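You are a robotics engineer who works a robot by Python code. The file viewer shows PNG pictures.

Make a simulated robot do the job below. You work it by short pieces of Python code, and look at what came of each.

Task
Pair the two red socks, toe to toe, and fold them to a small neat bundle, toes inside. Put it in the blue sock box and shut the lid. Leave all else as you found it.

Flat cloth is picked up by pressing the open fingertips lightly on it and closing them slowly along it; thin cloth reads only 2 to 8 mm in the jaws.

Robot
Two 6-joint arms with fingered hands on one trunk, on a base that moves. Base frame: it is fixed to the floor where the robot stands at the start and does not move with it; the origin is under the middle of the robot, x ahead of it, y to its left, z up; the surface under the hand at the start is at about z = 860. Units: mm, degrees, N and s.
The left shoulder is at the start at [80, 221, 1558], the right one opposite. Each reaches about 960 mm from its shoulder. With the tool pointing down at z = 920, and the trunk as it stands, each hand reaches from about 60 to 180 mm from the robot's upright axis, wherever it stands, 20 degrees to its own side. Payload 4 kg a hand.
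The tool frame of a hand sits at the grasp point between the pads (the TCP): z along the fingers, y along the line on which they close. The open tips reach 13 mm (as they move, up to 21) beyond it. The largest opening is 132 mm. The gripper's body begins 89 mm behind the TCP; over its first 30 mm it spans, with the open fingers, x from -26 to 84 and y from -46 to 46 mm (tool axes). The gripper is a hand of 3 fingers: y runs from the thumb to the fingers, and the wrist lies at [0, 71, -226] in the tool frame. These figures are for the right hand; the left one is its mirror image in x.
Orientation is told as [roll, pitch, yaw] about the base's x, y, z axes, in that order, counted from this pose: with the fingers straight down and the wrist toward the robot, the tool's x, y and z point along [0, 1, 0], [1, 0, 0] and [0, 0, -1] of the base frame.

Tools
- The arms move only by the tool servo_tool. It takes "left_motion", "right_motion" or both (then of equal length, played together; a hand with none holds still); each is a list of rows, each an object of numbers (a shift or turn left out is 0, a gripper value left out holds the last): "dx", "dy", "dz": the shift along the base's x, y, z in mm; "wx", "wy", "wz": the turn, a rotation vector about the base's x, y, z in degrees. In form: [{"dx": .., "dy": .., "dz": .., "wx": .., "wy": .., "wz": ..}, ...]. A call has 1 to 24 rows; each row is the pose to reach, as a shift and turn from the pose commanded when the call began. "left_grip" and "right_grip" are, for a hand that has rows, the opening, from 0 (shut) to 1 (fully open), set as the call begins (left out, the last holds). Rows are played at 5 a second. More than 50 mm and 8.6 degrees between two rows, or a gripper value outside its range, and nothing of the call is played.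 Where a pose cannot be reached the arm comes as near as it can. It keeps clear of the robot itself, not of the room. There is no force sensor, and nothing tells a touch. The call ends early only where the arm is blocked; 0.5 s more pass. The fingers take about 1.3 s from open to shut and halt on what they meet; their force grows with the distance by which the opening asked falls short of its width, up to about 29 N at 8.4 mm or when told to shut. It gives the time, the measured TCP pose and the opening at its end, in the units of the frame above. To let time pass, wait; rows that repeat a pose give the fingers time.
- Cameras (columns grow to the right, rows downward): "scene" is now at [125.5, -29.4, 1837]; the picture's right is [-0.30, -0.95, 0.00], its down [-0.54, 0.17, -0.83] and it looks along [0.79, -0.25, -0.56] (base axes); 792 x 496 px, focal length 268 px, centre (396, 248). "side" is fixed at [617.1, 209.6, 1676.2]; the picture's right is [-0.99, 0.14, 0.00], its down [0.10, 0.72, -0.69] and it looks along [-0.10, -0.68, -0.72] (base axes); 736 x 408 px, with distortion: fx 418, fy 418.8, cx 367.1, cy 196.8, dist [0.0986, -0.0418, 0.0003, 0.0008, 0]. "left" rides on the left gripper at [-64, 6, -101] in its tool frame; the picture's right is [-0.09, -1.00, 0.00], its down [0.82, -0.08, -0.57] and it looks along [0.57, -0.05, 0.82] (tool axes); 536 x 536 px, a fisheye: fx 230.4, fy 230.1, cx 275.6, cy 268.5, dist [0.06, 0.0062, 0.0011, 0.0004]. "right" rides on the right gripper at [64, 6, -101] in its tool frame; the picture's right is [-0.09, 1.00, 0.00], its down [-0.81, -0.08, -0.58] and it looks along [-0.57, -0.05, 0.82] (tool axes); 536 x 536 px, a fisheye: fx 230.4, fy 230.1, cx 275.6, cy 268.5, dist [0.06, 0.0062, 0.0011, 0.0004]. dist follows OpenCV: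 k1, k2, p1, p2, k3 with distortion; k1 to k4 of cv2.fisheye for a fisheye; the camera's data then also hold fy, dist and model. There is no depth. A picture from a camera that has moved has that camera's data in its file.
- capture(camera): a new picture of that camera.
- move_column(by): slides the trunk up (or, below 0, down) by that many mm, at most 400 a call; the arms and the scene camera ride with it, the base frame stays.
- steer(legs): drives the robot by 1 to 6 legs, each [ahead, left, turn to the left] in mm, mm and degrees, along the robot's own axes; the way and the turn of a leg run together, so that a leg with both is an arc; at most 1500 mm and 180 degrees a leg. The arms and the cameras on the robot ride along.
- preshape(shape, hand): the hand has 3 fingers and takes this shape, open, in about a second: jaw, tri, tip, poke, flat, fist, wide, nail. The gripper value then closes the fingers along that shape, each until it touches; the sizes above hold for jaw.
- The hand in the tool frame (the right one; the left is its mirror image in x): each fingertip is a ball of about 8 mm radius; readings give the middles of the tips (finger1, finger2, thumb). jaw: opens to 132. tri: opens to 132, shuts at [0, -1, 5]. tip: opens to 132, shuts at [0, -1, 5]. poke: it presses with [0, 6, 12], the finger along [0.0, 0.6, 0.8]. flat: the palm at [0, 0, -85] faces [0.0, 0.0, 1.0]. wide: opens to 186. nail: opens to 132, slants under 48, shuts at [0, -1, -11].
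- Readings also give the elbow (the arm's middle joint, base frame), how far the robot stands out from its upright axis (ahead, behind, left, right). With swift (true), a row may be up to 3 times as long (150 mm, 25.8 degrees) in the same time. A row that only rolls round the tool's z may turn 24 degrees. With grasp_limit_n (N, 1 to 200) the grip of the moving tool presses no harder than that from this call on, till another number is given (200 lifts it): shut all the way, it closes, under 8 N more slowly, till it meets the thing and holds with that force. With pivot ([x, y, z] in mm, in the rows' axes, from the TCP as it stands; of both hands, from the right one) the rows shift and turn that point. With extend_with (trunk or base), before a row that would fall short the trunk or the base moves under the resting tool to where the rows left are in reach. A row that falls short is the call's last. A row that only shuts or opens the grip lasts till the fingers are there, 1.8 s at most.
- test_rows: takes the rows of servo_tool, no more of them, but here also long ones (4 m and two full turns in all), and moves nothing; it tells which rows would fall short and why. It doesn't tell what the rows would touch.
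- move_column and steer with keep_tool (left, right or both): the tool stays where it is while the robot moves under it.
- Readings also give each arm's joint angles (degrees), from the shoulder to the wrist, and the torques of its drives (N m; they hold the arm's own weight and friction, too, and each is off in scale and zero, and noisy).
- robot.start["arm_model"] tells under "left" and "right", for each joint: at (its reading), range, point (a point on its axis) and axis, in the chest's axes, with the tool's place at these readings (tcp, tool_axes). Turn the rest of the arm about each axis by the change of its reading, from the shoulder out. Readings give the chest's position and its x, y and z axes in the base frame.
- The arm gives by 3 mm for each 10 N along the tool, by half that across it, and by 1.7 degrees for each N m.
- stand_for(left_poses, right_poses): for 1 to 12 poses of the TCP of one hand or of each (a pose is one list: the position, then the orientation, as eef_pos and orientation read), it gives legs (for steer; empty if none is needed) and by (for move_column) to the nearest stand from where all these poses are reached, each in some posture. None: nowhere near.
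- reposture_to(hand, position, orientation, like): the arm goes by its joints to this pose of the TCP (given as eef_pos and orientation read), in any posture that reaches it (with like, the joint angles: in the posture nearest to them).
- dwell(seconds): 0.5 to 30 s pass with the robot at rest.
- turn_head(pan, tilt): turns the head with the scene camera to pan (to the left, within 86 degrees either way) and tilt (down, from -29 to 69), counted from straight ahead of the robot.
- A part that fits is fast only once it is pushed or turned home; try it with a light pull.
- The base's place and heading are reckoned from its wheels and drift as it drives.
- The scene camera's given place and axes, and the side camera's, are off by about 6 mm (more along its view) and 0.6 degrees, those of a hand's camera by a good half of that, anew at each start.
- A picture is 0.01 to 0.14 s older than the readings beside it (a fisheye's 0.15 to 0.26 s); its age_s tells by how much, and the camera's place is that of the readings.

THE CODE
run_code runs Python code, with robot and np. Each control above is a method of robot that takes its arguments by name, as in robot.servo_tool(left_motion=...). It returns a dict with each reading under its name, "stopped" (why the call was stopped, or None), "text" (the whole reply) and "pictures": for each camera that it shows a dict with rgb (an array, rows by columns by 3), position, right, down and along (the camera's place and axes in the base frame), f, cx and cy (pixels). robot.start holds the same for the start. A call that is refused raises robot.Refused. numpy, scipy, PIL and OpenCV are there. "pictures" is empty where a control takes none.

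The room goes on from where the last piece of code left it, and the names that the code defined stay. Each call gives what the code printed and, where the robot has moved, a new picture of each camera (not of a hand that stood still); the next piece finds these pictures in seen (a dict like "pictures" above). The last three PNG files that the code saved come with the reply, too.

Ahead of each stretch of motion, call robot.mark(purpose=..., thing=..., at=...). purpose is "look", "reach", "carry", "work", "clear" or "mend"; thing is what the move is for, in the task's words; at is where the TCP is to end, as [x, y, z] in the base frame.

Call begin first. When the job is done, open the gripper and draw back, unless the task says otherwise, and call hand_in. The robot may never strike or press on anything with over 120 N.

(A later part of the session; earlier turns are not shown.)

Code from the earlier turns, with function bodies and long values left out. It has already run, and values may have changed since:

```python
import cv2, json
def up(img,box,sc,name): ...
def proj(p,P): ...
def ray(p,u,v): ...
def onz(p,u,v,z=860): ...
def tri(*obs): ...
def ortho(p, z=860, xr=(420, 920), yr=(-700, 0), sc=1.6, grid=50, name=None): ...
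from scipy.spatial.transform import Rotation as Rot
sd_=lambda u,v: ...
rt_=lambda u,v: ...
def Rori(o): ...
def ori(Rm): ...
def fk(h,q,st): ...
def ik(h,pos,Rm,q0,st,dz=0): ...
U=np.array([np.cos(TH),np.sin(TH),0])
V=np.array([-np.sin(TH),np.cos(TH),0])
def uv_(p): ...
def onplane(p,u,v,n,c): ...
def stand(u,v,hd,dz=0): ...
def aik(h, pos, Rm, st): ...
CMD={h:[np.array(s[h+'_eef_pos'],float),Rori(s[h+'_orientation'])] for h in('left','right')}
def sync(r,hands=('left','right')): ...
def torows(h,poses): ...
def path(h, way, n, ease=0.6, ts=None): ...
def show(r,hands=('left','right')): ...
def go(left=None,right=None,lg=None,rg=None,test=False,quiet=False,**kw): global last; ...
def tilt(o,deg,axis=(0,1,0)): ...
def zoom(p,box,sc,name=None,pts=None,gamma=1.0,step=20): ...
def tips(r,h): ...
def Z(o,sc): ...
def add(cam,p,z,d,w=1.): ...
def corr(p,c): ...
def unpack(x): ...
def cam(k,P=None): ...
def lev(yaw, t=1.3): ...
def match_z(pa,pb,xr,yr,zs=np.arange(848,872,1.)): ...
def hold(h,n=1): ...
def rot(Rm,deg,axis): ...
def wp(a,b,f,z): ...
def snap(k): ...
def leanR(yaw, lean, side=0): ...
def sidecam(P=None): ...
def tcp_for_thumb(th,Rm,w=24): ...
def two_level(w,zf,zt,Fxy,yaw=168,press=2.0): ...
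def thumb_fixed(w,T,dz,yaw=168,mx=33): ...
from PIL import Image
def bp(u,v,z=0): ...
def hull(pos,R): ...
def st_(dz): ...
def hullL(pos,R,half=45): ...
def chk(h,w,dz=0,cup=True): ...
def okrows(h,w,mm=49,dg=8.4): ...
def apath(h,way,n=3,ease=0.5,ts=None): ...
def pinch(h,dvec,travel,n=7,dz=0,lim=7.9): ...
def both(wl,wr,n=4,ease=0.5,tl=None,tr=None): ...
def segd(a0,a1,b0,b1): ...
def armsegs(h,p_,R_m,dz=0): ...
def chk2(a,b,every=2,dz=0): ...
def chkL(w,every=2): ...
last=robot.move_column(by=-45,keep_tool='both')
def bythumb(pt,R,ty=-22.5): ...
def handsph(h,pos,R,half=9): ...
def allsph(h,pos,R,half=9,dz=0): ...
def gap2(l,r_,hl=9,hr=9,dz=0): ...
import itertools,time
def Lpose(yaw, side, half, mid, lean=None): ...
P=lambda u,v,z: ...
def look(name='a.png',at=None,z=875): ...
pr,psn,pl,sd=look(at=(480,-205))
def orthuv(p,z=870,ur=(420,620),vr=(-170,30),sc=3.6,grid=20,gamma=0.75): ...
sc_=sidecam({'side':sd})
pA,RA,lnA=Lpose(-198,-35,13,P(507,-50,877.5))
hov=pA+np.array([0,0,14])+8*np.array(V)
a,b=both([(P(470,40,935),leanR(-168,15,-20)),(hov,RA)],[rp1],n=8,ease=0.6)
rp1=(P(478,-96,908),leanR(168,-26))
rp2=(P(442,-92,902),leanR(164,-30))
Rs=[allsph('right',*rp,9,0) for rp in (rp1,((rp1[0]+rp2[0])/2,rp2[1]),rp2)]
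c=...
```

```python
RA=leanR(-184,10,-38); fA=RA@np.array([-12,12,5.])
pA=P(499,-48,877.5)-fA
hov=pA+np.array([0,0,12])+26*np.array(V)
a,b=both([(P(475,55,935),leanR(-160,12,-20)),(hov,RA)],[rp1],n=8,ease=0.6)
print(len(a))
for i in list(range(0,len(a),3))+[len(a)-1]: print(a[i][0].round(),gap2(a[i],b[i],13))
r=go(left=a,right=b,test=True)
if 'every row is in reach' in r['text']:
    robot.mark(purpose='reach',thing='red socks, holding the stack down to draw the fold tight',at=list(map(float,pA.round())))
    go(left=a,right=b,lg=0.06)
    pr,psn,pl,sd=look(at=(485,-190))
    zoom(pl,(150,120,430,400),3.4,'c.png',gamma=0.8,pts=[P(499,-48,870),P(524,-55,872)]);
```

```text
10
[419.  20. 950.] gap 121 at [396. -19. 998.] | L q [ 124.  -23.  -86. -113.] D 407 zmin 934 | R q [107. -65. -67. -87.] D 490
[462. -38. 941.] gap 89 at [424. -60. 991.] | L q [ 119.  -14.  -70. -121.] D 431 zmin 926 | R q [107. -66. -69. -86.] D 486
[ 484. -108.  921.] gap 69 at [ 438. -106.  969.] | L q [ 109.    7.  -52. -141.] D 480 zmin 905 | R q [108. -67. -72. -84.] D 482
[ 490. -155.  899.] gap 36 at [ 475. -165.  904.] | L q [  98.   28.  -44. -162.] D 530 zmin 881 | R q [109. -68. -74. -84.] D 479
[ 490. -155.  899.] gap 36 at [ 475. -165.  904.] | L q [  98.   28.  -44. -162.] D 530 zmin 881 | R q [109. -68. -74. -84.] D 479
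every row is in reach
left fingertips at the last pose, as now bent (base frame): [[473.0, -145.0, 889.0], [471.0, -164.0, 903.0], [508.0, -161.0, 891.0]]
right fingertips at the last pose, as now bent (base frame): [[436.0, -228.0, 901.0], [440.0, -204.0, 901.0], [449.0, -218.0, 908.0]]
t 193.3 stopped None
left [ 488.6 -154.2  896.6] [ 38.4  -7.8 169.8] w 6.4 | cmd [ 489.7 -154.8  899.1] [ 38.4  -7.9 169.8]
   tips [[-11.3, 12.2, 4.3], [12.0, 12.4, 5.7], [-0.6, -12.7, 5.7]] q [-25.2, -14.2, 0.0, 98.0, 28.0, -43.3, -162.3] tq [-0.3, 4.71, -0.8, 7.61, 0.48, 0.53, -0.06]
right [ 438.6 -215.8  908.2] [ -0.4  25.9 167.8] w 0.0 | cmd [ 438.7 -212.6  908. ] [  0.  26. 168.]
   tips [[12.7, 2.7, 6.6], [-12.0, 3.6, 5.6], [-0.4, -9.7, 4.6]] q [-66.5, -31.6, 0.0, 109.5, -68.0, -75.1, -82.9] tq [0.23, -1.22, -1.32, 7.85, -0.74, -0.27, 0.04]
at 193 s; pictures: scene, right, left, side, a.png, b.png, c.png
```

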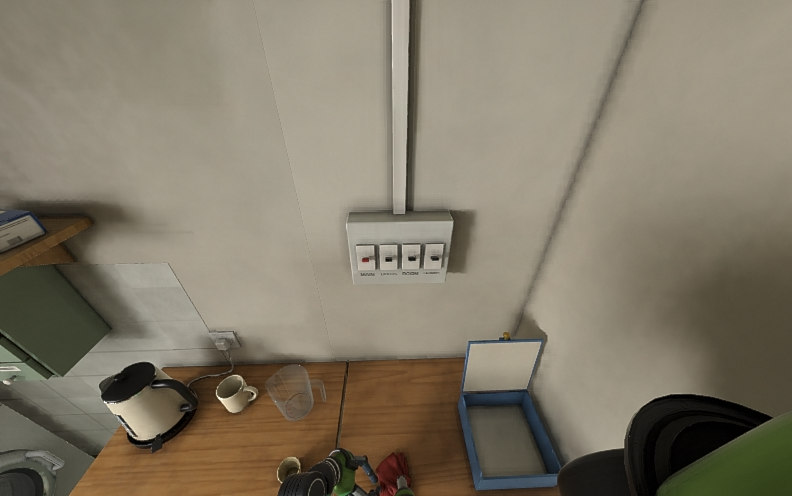

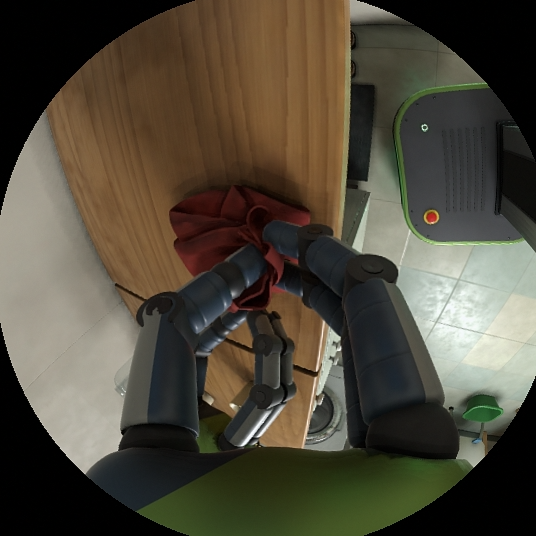

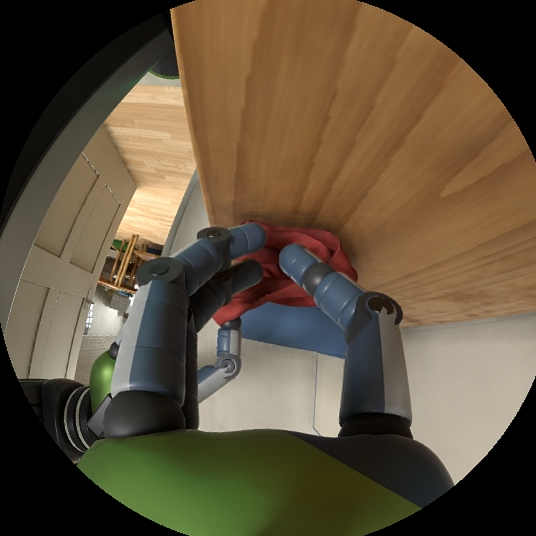

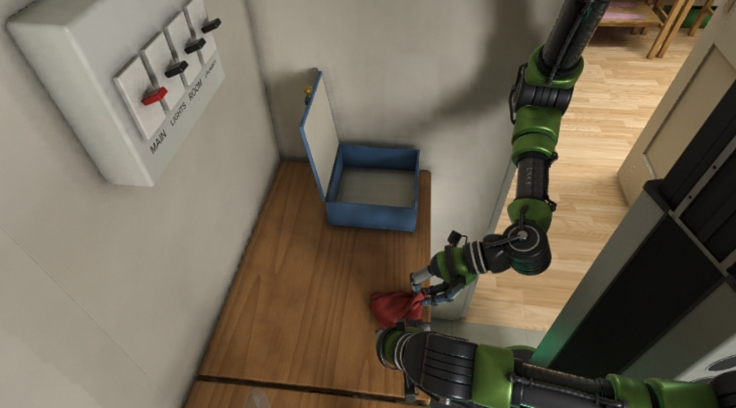

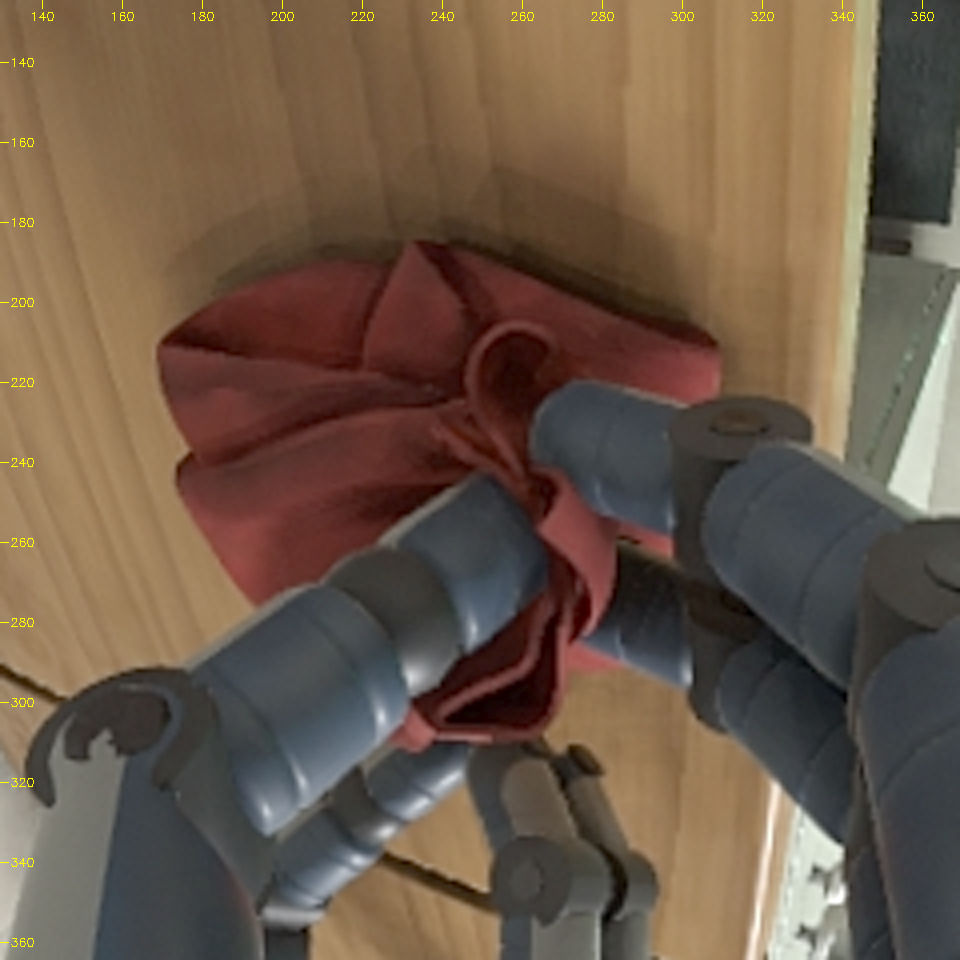

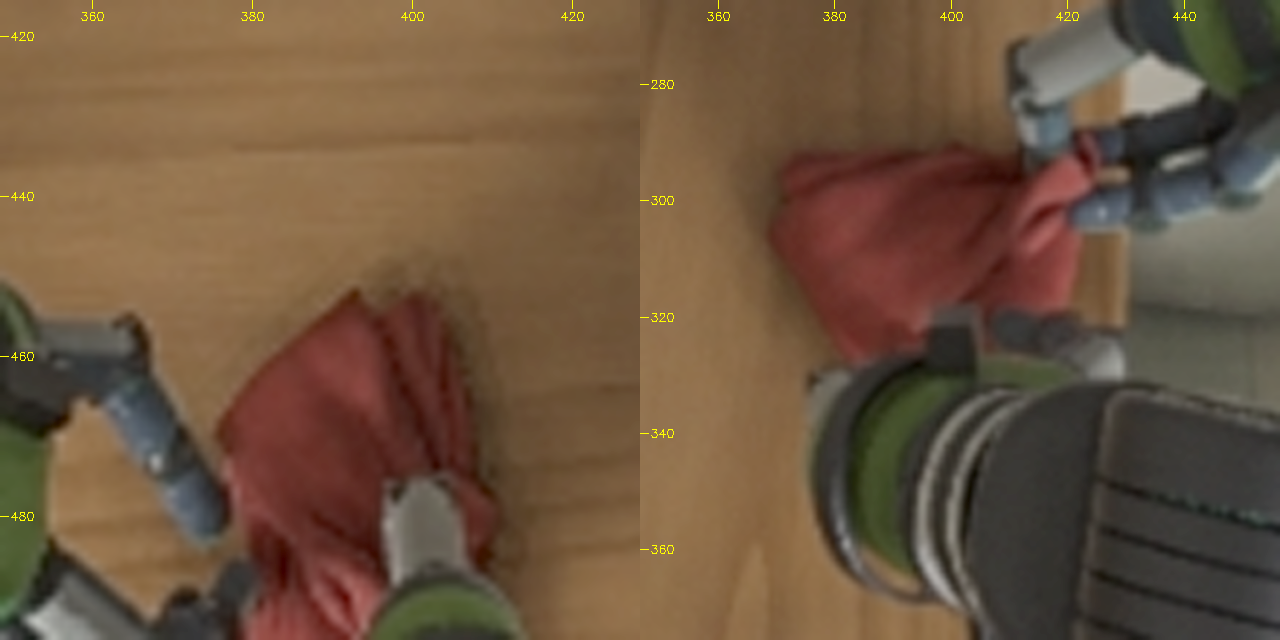

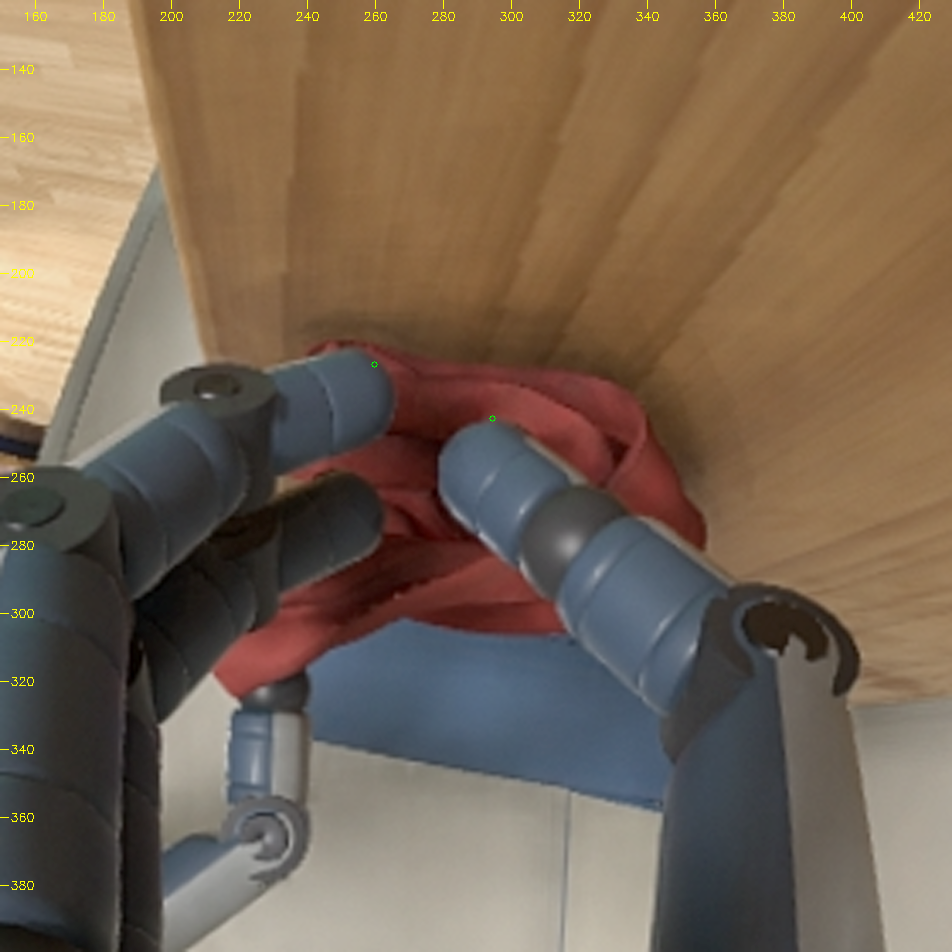

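```python
acc=np.mean([snap('left')['rgb'].astype(float) for _ in range(5)],0)
q=dict(pl); q['rgb']=np.clip(acc*1.3,0,255).astype(np.uint8)
pts=[P(u,v,z) for u in (480,500,520,540,560) for v,z in((-38,860),(-50,875),(-50,890))]
im=zoom(q,(200,200,370,335),6,None,gamma=0.8,pts=pts,step=10)
Image.fromarray(im[::-1,::-1]).save('a.png')
print([uv_(t).round() for t in tips(last,'left')])
Image.fromarray(np.hstack([orthuv(sidecam({'side':sd}),880),orthuv(psn,880)])).save('b.png')
```

```text
[array([498., -22., 888.]), array([501., -41., 901.]), array([524., -29., 890.])]
at 193 s; pictures: a.png, b.png
```

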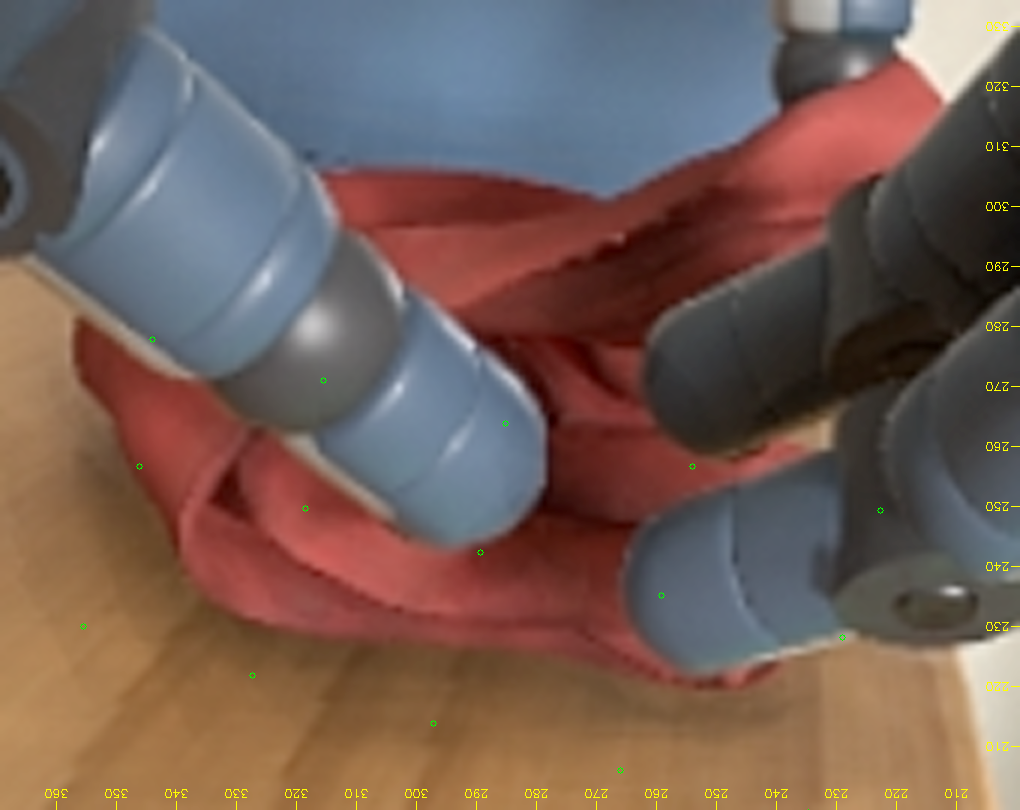

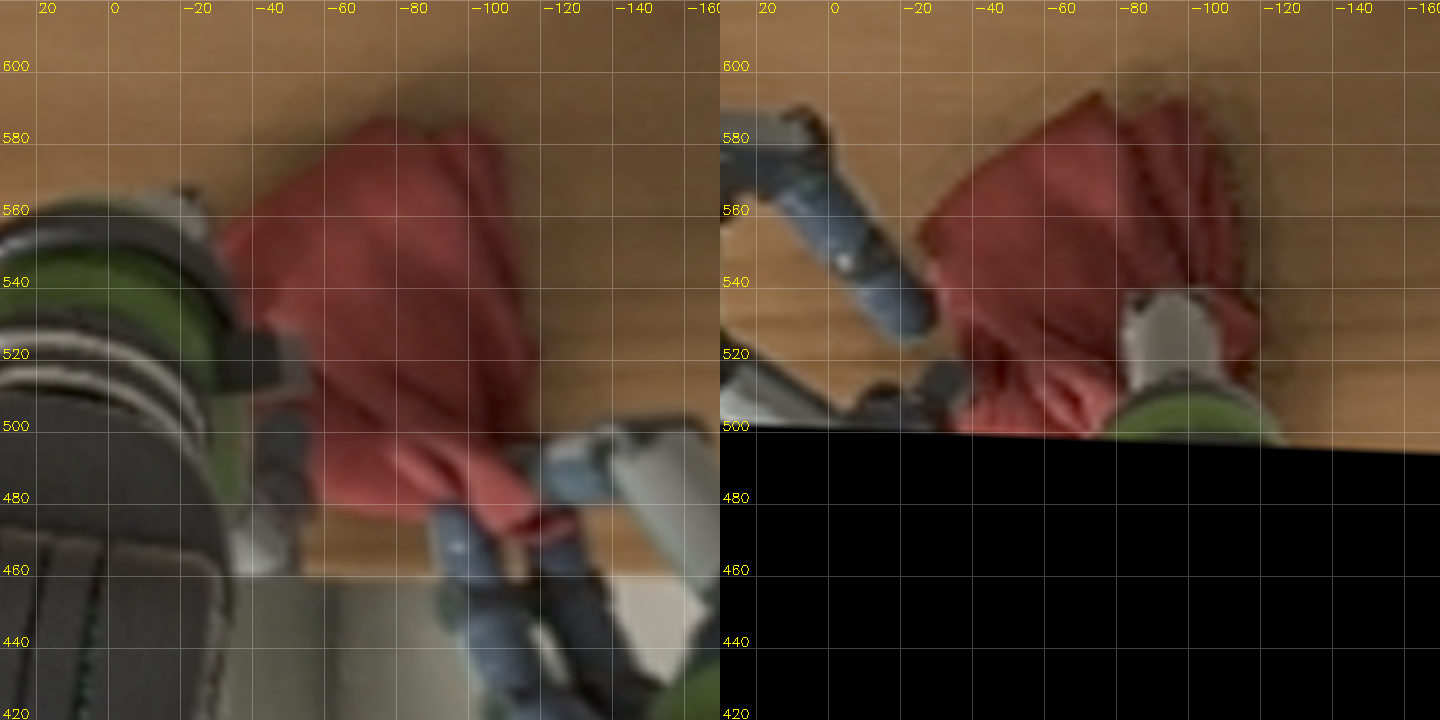

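```python
pA2=P(497,-48,879.3)-fA
w=path('left',[(pA2+np.array([0,0,7])+6*np.array(V),RA),(pA2,RA)],5,ease=0.6,ts=[0,0.6,1])
go(left=w)
print([uv_(t).round(1) for t in tips(last,'left')])
robot.mark(purpose='work',thing='red socks, drawing the fold tight over the toes',at=list(map(float,P(450,-92,904).round())))
w=path('right',[(P(450,-92,904),leanR(165,-29))],6,ease=0.5)
print(gap2(CMD['left'],w[-1],13))
go(right=w)
pr,psn,pl,sd=look(at=(485,-190))
im=zoom(pl,(170,190,390,345),4.5,None,gamma=0.7); Image.fromarray(im[::-1,::-1]).save('c.png')
Image.fromarray(np.hstack([orthuv(sidecam({'side':sd}),880),orthuv(psn,880)])).save('b.png')
```

```text
t 194.8 stopped None
left [ 482.  -180.   886.9] [ 38.4  -7.8 169.8] w 6.4 | cmd [ 481.3 -179.5  888.9] [ 38.4  -7.9 169.8]
   tips [[-11.3, 12.2, 4.3], [12.0, 12.4, 5.7], [-0.6, -12.7, 5.7]] q [-30.4, -13.0, 0.0, 95.3, 24.1, -39.7, -156.3] tq [-0.67, 5.18, -0.67, 7.44, 0.43, 0.66, -0.01]
[array([497.8, -48.4, 878.3]), array([500.8, -67.4, 891.5]), array([523.8, -55.8, 880.4])]
gap 19 at [ 451. -175.  914.] | L q [  95.   24.  -40. -156.] D 541 zmin 871 | R q [106. -69. -88. -76.] D 494
t 196.5 stopped None
right [ 412.6 -206.7  903.4] [ -0.3  29.1 164.9] w 0.0 | cmd [ 412.6 -201.7  904. ] [  0.  29. 165.]
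   tips [[12.7, 2.7, 6.6], [-12.0, 3.6, 5.6], [-0.4, -9.7, 4.6]] q [-79.3, -29.6, 0.0, 106.0, -68.5, -89.5, -75.4] tq [0.29, -1.02, -1.27, 6.83, -0.77, -0.46, 0.21]
at 197 s; pictures: scene, right, left, side, a.png, c.png, b.png
```

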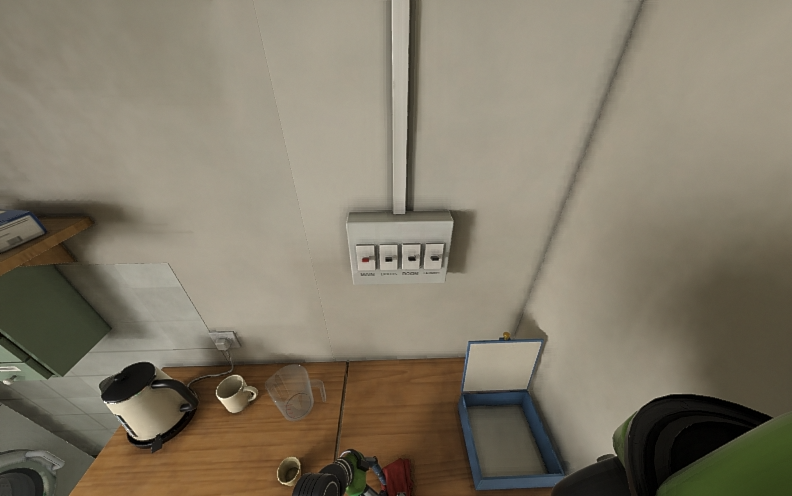

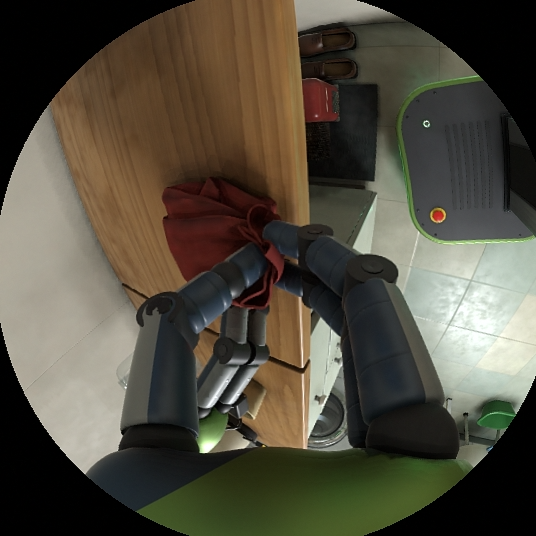

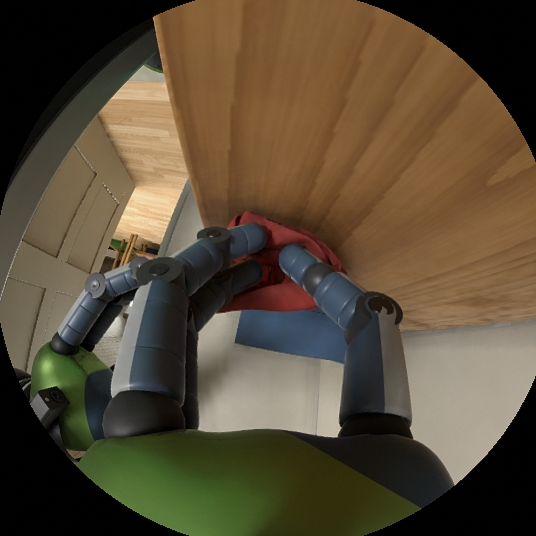

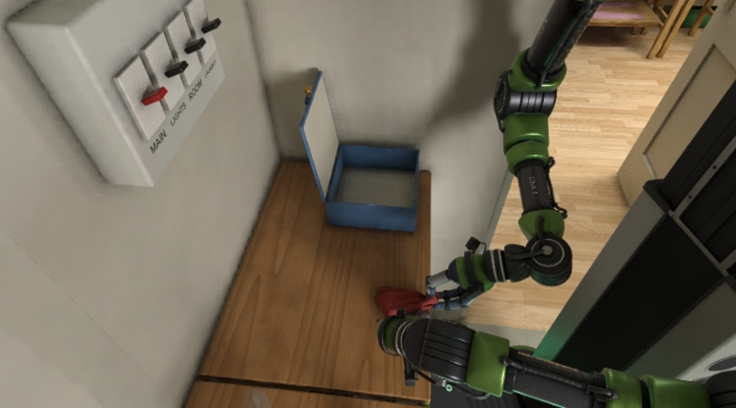

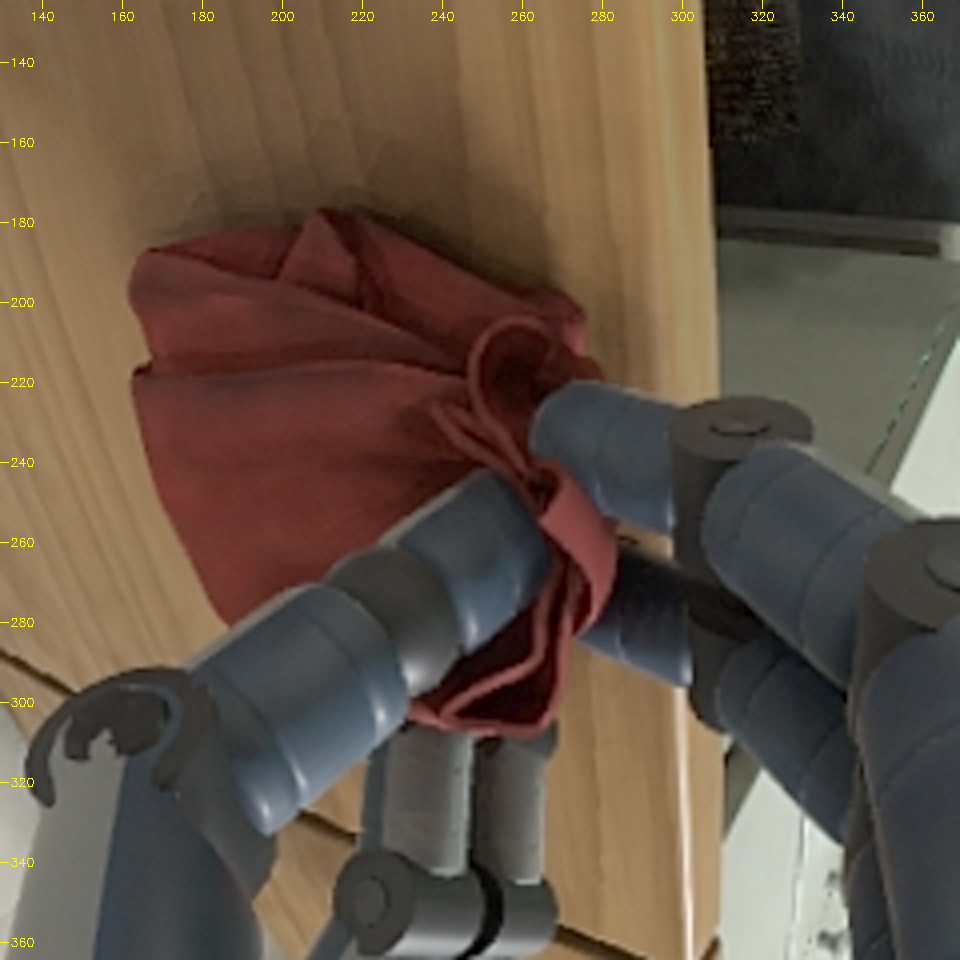

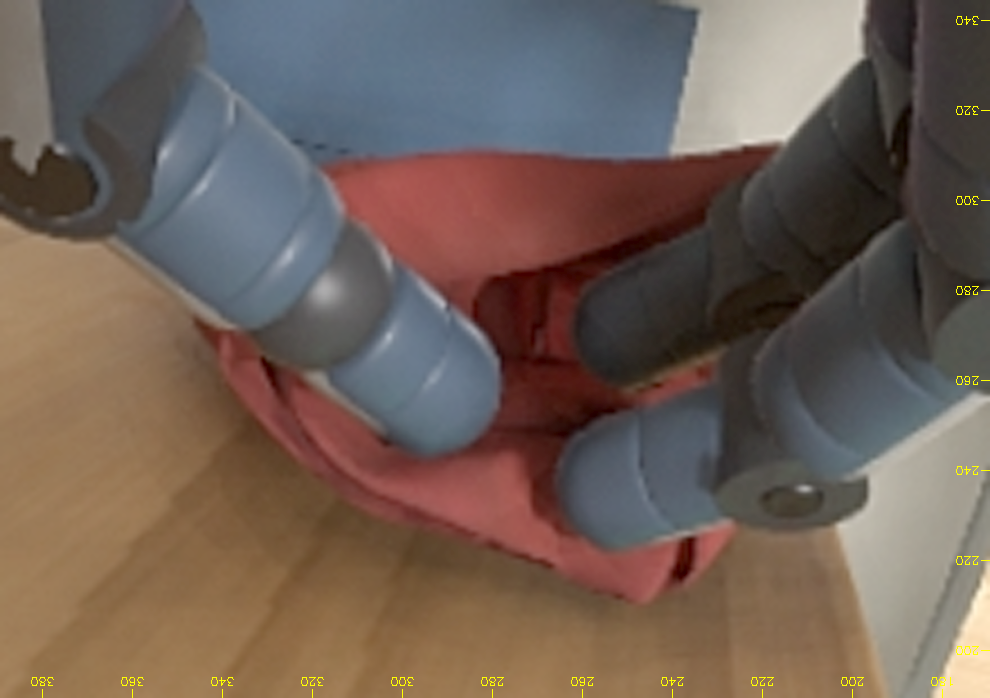

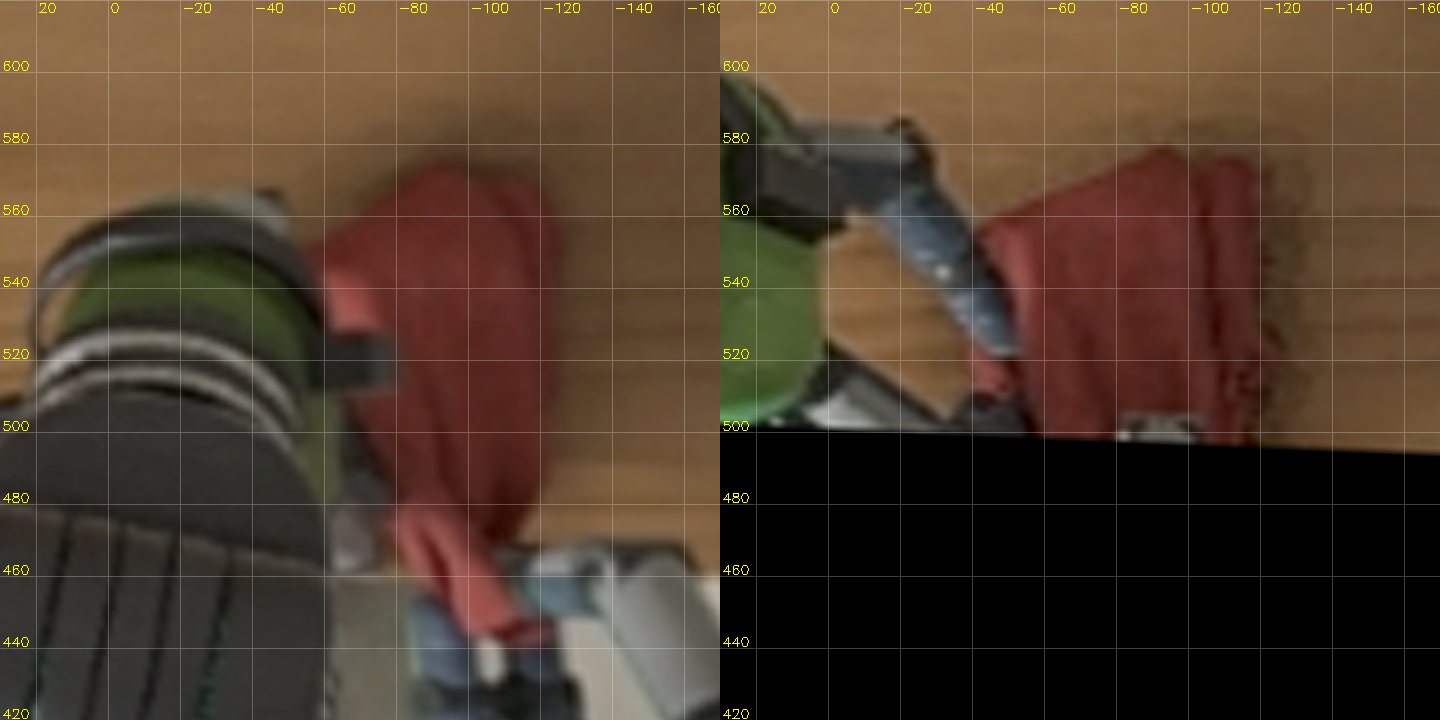

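```python
w=path('right',[(P(432,-85,899),leanR(164,-32))],4,ease=0.5)
print(gap2(CMD['left'],w[-1],13))
go(right=w)
pr,psn,pl,sd=look(at=(485,-190))
im=zoom(pl,(170,190,390,345),4.5,None,gamma=0.7); Image.fromarray(im[::-1,::-1]).save('c.png')
Image.fromarray(np.hstack([orthuv(sidecam({'side':sd}),880),orthuv(pr,872)])).save('b.png')
```

```text
gap 17 at [ 436. -160.  933.] | L q [  95.   24.  -40. -156.] D 540 zmin 871 | R q [102. -69. -96. -72.] D 512
t 197.8 stopped None
right [ 397.1 -195.   898.9] [ -0.3  32.1 163.8] w 0.0 | cmd [ 397.  -190.5  899. ] [ -0.  32. 164.]
   tips [[12.7, 2.7, 6.6], [-12.0, 3.6, 5.6], [-0.4, -9.7, 4.6]] q [-87.2, -26.8, 0.0, 102.0, -68.9, -98.0, -71.3] tq [0.43, -0.64, -1.33, 7.17, -0.7, -0.45, 0.15]
at 198 s; pictures: scene, right, side, a.png, c.png, b.png
```

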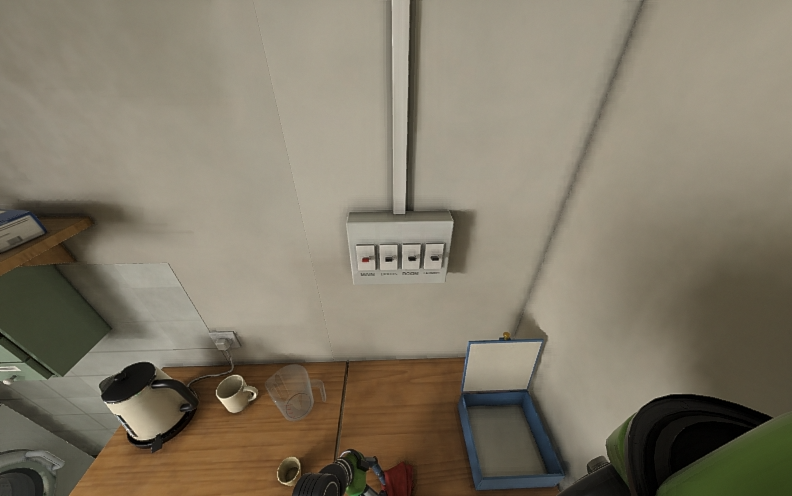

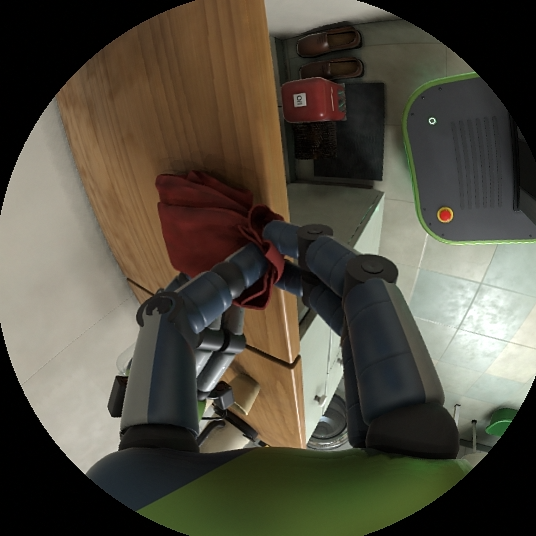

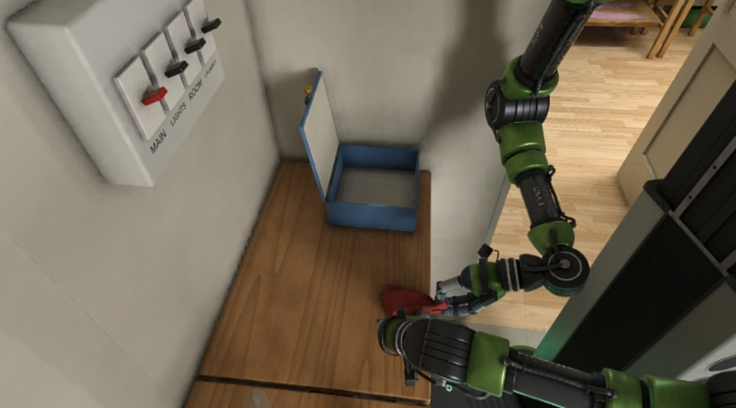

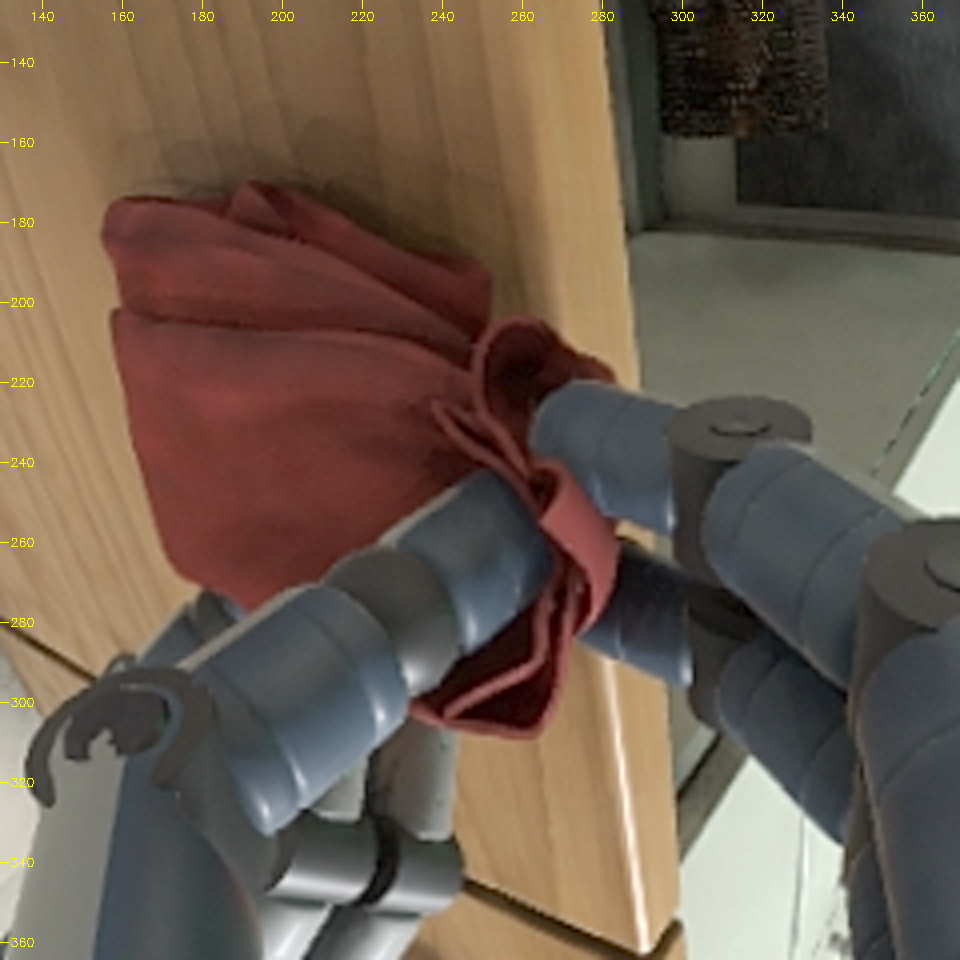

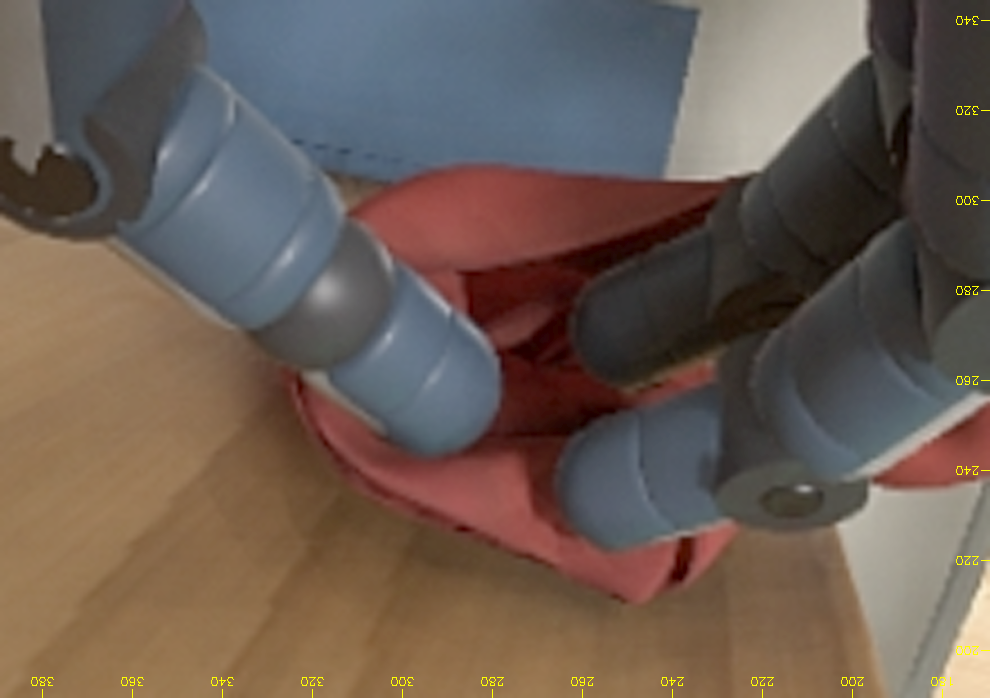

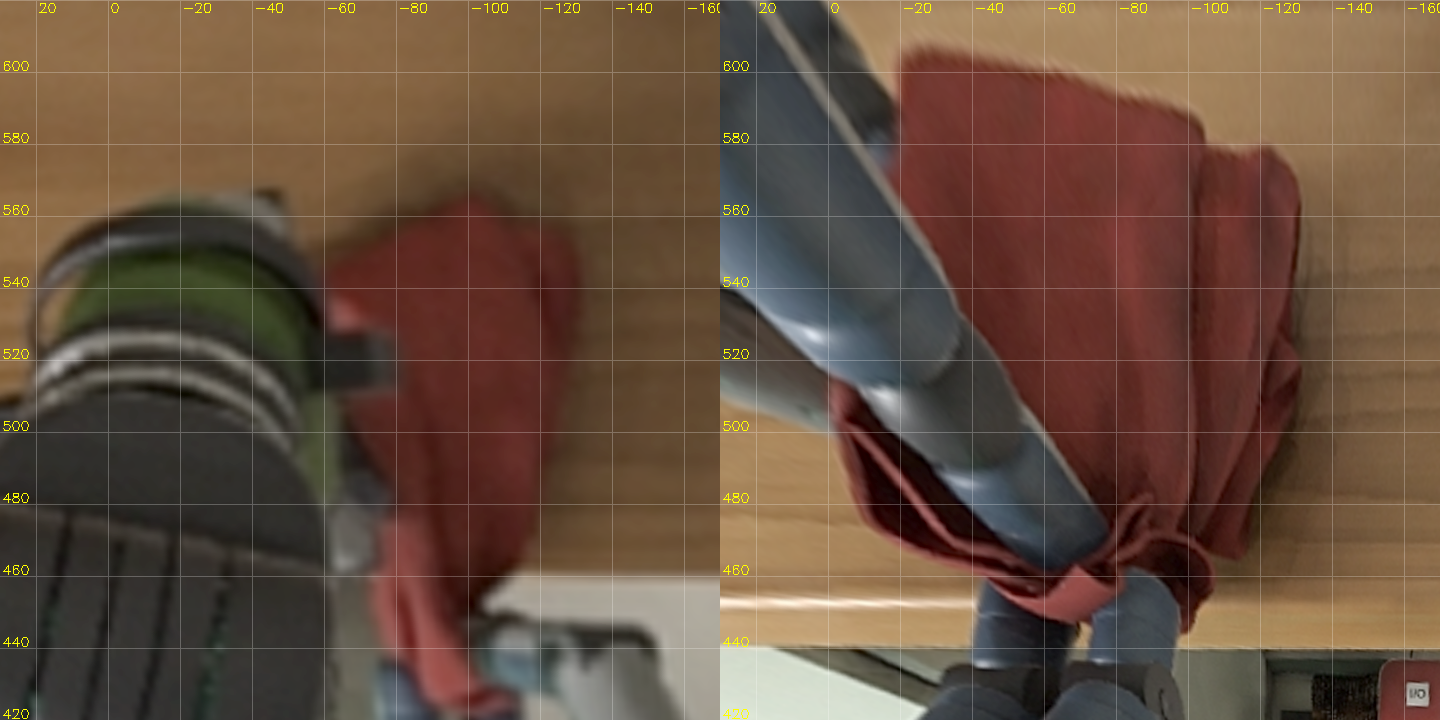

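```python
for px in [(283,100),(287,190),(290,240)]:
    D=ray(pr,*px); t=(459-pr['position']@U)/(D@U); print('table underside',(pr['position']+t*D).round())
Rg=leanR(165.5,-55)
Rposes=[(P(420,-92,882),Rg,38),(P(452,-92,882),Rg,38),(P(452,-92,880),Rg,20)]
Rs=[allsph('right',p,R,hf,0) for p,R,hf in Rposes]
for o in Rs: print(o[2].round(),round(o[3]))
res=[]
for yaw,side,lean in itertools.product((-190,-175,-160,-140,-120,-100),(-40,-25,0,20,35),(-10,0,10,20)):
    Rm=leanR(yaw,lean,side); half=12
    T=np.array([[-12,half,5.],[12,half,5.],[0,-half,4.]])@Rm.T
    i=T[:,2].argmin(); p=P(494,-70,886)-T[i]
    try: c,r,q,D=allsph('left',p,Rm,half,0); q[6]
    except Exception: continue
    g=min((np.linalg.norm(c[:,None]-o[0][None],axis=-1)-r[:,None]-o[1][None]).min() for o in Rs)
    if q[6]>-170 and abs(q[5])<113 and D<700:
        res.append((round(g),yaw,side,lean,'turn %.0f'%np.degrees(Rot.from_matrix(Rm@RA.T).magnitude()),q[4:].round().tolist(),[uv_(p+t).round().tolist() for t in T]))
res.sort(key=lambda a:-a[0])
for r in res[:30]: print(r)
```

```text
table underside [ 402. -279.  832.]
table underside [ 418. -218.  839.]
table underside [ 428. -179.  842.]
[-103.  -18.    0.   77.  -79. -116.  -58.] 608
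[ -94.  -20.    0.   78.  -84. -109.  -59.] 604
[ -94.  -19.    0.   78.  -84. -109.  -58.] 606
(-2, -190, -40, 20, 'turn 15', [35.0, -53.0, -168.0], [[494.0, -70.0, 886.0], [495.0, -88.0, 901.0], [518.0, -82.0, 888.0]])
(-2, -175, -40, 20, 'turn 8', [24.0, -45.0, -148.0], [[494.0, -70.0, 886.0], [500.0, -87.0, 901.0], [520.0, -75.0, 888.0]])
(-2, -100, 0, 10, 'turn 91', [-22.0, -111.0, -50.0], [[484.0, -95.0, 889.0], [508.0, -93.0, 889.0], [494.0, -70.0, 886.0]])
(-3, -190, -25, 20, 'turn 19', [14.0, -60.0, -153.0], [[470.0, -58.0, 888.0], [472.0, -80.0, 898.0], [494.0, -70.0, 886.0]])
(-4, -190, -40, 10, 'turn 6', [30.0, -42.0, -163.0], [[494.0, -70.0, 886.0], [495.0, -88.0, 901.0], [519.0, -79.0, 891.0]])
(-5, -140, 35, 20, 'turn 84', [-23.0, -108.0, -100.0], [[478.0, -59.0, 900.0], [494.0, -70.0, 886.0], [496.0, -43.0, 887.0]])
(-6, -190, -40, 0, 'turn 8', [20.0, -30.0, -152.0], [[494.0, -70.0, 886.0], [495.0, -88.0, 901.0], [519.0, -77.0, 894.0]])
(-6, -175, -40, 10, 'turn 9', [9.0, -35.0, -133.0], [[494.0, -70.0, 886.0], [500.0, -87.0, 901.0], [520.0, -73.0, 891.0]])
(-6, -160, -40, 20, 'turn 19', [6.0, -39.0, -120.0], [[494.0, -70.0, 886.0], [504.0, -85.0, 901.0], [521.0, -68.0, 888.0]])
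(-7, -120, 0, -10, 'turn 81', [-44.0, -110.0, -65.0], [[494.0, -70.0, 886.0], [517.0, -76.0, 886.0], [512.0, -51.0, 891.0]])
(-7, -120, 0, 10, 'turn 73', [-28.0, -103.0, -68.0], [[476.0, -90.0, 889.0], [499.0, -96.0, 889.0], [494.0, -70.0, 886.0]])
(-7, -100, 0, 20, 'turn 88', [-16.0, -105.0, -52.0], [[484.0, -94.0, 893.0], [508.0, -92.0, 893.0], [494.0, -70.0, 886.0]])
(-8, -190, -40, -10, 'turn 17', [-8.0, -19.0, -124.0], [[494.0, -70.0, 886.0], [495.0, -88.0, 901.0], [518.0, -74.0, 898.0]])
(-8, -120, 0, 0, 'turn 77', [-36.0, -106.0, -68.0], [[494.0, -70.0, 886.0], [517.0, -76.0, 886.0], [512.0, -50.0, 887.0]])
(-9, -175, -25, 20, 'turn 16', [3.0, -57.0, -132.0], [[468.0, -64.0, 888.0], [475.0, -85.0, 898.0], [494.0, -70.0, 886.0]])
(-10, -190, -25, 10, 'turn 14', [5.0, -51.0, -145.0], [[494.0, -70.0, 886.0], [496.0, -92.0, 896.0], [519.0, -80.0, 888.0]])
(-10, -160, 35, 20, 'turn 77', [-30.0, -102.0, -113.0], [[483.0, -54.0, 900.0], [494.0, -70.0, 886.0], [505.0, -45.0, 887.0]])
(-11, -175, -40, 0, 'turn 17', [-18.0, -29.0, -106.0], [[494.0, -70.0, 886.0], [500.0, -87.0, 901.0], [519.0, -70.0, 894.0]])
(-11, -140, 35, 10, 'turn 84', [-31.0, -109.0, -99.0], [[478.0, -59.0, 900.0], [494.0, -70.0, 886.0], [498.0, -44.0, 890.0]])
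(-11, -120, 20, 20, 'turn 83', [-14.0, -110.0, -79.0], [[479.0, -90.0, 897.0], [501.0, -96.0, 889.0], [494.0, -70.0, 886.0]])
(-12, -120, 0, 20, 'turn 71', [-19.0, -99.0, -72.0], [[476.0, -89.0, 893.0], [499.0, -95.0, 893.0], [494.0, -70.0, 886.0]])
(-13, -190, -25, 0, 'turn 16', [-8.0, -42.0, -132.0], [[494.0, -70.0, 886.0], [496.0, -92.0, 896.0], [519.0, -79.0, 892.0]])
(-13, -175, 0, 0, 'turn 41', [-37.0, -73.0, -111.0], [[494.0, -70.0, 886.0], [502.0, -93.0, 886.0], [521.0, -73.0, 887.0]])
(-13, -175, 35, 20, 'turn 74', [-34.0, -97.0, -123.0], [[487.0, -51.0, 900.0], [494.0, -70.0, 886.0], [511.0, -49.0, 887.0]])
(-13, -160, -40, 10, 'turn 24', [-19.0, -36.0, -95.0], [[494.0, -70.0, 886.0], [504.0, -85.0, 901.0], [520.0, -66.0, 891.0]])
(-13, -140, -25, 10, 'turn 46', [-34.0, -69.0, -73.0], [[494.0, -70.0, 886.0], [512.0, -83.0, 896.0], [518.0, -58.0, 888.0]])
(-13, -140, 0, -10, 'turn 65', [-49.0, -98.0, -79.0], [[494.0, -70.0, 886.0], [514.0, -84.0, 886.0], [517.0, -58.0, 891.0]])
(-14, -190, 35, 10, 'turn 73', [-44.0, -89.0, -132.0], [[492.0, -50.0, 900.0], [494.0, -70.0, 886.0], [517.0, -57.0, 890.0]])
(-14, -190, 35, 20, 'turn 74', [-38.0, -91.0, -133.0], [[492.0, -50.0, 900.0], [494.0, -70.0, 886.0], [516.0, -54.0, 887.0]])
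(-14, -175, 0, -10, 'turn 45', [-48.0, -73.0, -102.0], [[494.0, -70.0, 886.0], [502.0, -93.0, 886.0], [520.0, -73.0, 891.0]])
at 198 s; pictures: none, as the robot has not moved
```

```python
Uv=np.array(U,float); Vv=np.array(V,float); Z=np.array([0,0,1.])
robot.mark(purpose='carry',thing='red socks, sliding the bundle out to the table edge',at=list(map(float,P(412,-85,893).round())))
pl0,Rl0=CMD['left']; pr0,Rr0=CMD['right']
a,b=both([(pl0-20*Uv,Rl0)],[(P(413,-85,893),leanR(164,-36))],n=4,ease=0.6)
print(gap2(a[-1],b[-1],13))
go(left=a,right=b,quiet=True)
robot.mark(purpose='clear',thing='red socks',at=list(map(float,P(475,45,910).round())))
pl0=CMD['left'][0]
w=path('left',[(pl0+5*Z+3*Vv,Rl0),(pl0+9*Z+30*Vv,Rl0),(P(475,45,910),leanR(-184,5,-38))],8,ease=0.4,ts=[0,0.2,0.55,1])
print(okrows('left',w), gap2(w[-1],CMD['right'],13))
go(left=w)
pr,psn,pl,sd=look(at=(465,-190))
im=zoom(pl,(170,190,390,345),4.5,None,gamma=0.7); Image.fromarray(im[::-1,::-1]).save('c.png')
Image.fromarray(np.hstack([orthuv(sidecam({'side':sd}),880,ur=(380,580)),orthuv(pr,872,ur=(380,580))])).save('b.png')
```

```text
gap 16 at [ 416. -155.  933.] | L q [  98.   23.  -40. -155.] D 530 zmin 871 | R q [  97.  -70. -104.  -68.] D 533
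True gap 102 at [457. -86. 914.] | L q [ 106.   37.  -46. -178.] D 492 zmin 891 | R q [  97.  -70. -104.  -68.] D 533
t 201.2 stopped None
left [472.  -95.5 905.7] [ 37.7  -5.1 172.8] w 6.3 | cmd [471.1 -75.4 910. ] [ 38.1  -3.9 172.9]
   tips [[-11.3, 12.2, 4.3], [12.0, 12.4, 5.7], [-0.6, -12.7, 5.7]] q [-15.7, -22.0, 0.0, 105.4, 33.4, -44.1, -172.3] tq [-0.72, 1.37, -0.59, 7.8, 0.51, 0.56, -0.02]
time: 201.2
left_eef_pos: [472.0, -95.5, 905.7]
left_orientation: [37.7, -5.1, 172.8]
left_gripper_width: 6.3
left_shape: jaw
left_fingertips: [[-11.3, 12.2, 4.3], [12.0, 12.4, 5.7], [-0.6, -12.7, 5.7]]
left_joint angles: [-15.7, -22.0, 0.0, 105.4, 33.4, -44.1, -172.3]
left_joint torques: [-0.72, 1.37, -0.59, 7.8, 0.51, 0.56, -0.02]
left_elbow: [111.8, 139.2, 1165.6]
left hand out of reach, approached as far as the arm can: row 8 (row 8: joint 6 at its end (1 is at the shoulder); short by 20.0 mm and 1.0 degrees)
right_eef_pos: [377.8, -188.3, 891.3]
right_orientation: [-0.3, 35.9, 163.7]
right_gripper_width: 0.0
right_shape: jaw
right_fingertips: [[12.7, 2.7, 6.6], [-12.0, 3.6, 5.6], [-0.4, -9.7, 4.6]]
right_joint angles: [-95.6, -24.3, 0.0, 97.0, -69.2, -106.1, -66.7]
right_joint torques: [1.01, -0.13, -1.22, 6.65, -0.79, -0.53, 0.08]
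right_elbow: [230.0, -449.4, 1170.5]
left joints allow a turn about the tool's z of: [0.0, -120.0]
trunk travel left (down, up): [-781.0, 59.0]
robot x, y, heading: [135.8, -114.2, 0.2]
stands out: [405.0, 290.0, 310.0, 408.0]
chest position: [134.6, -111.4, 1528.3]
chest axes: [[1.0, 0.0085, -0.0008], [-0.0085, 1.0, 0.0002], [0.0008, -0.0002, 1.0]]
head pan, tilt: [-17.4, 34.1]
at 201 s; pictures: scene, right, left, side, a.png, c.png, b.png
```

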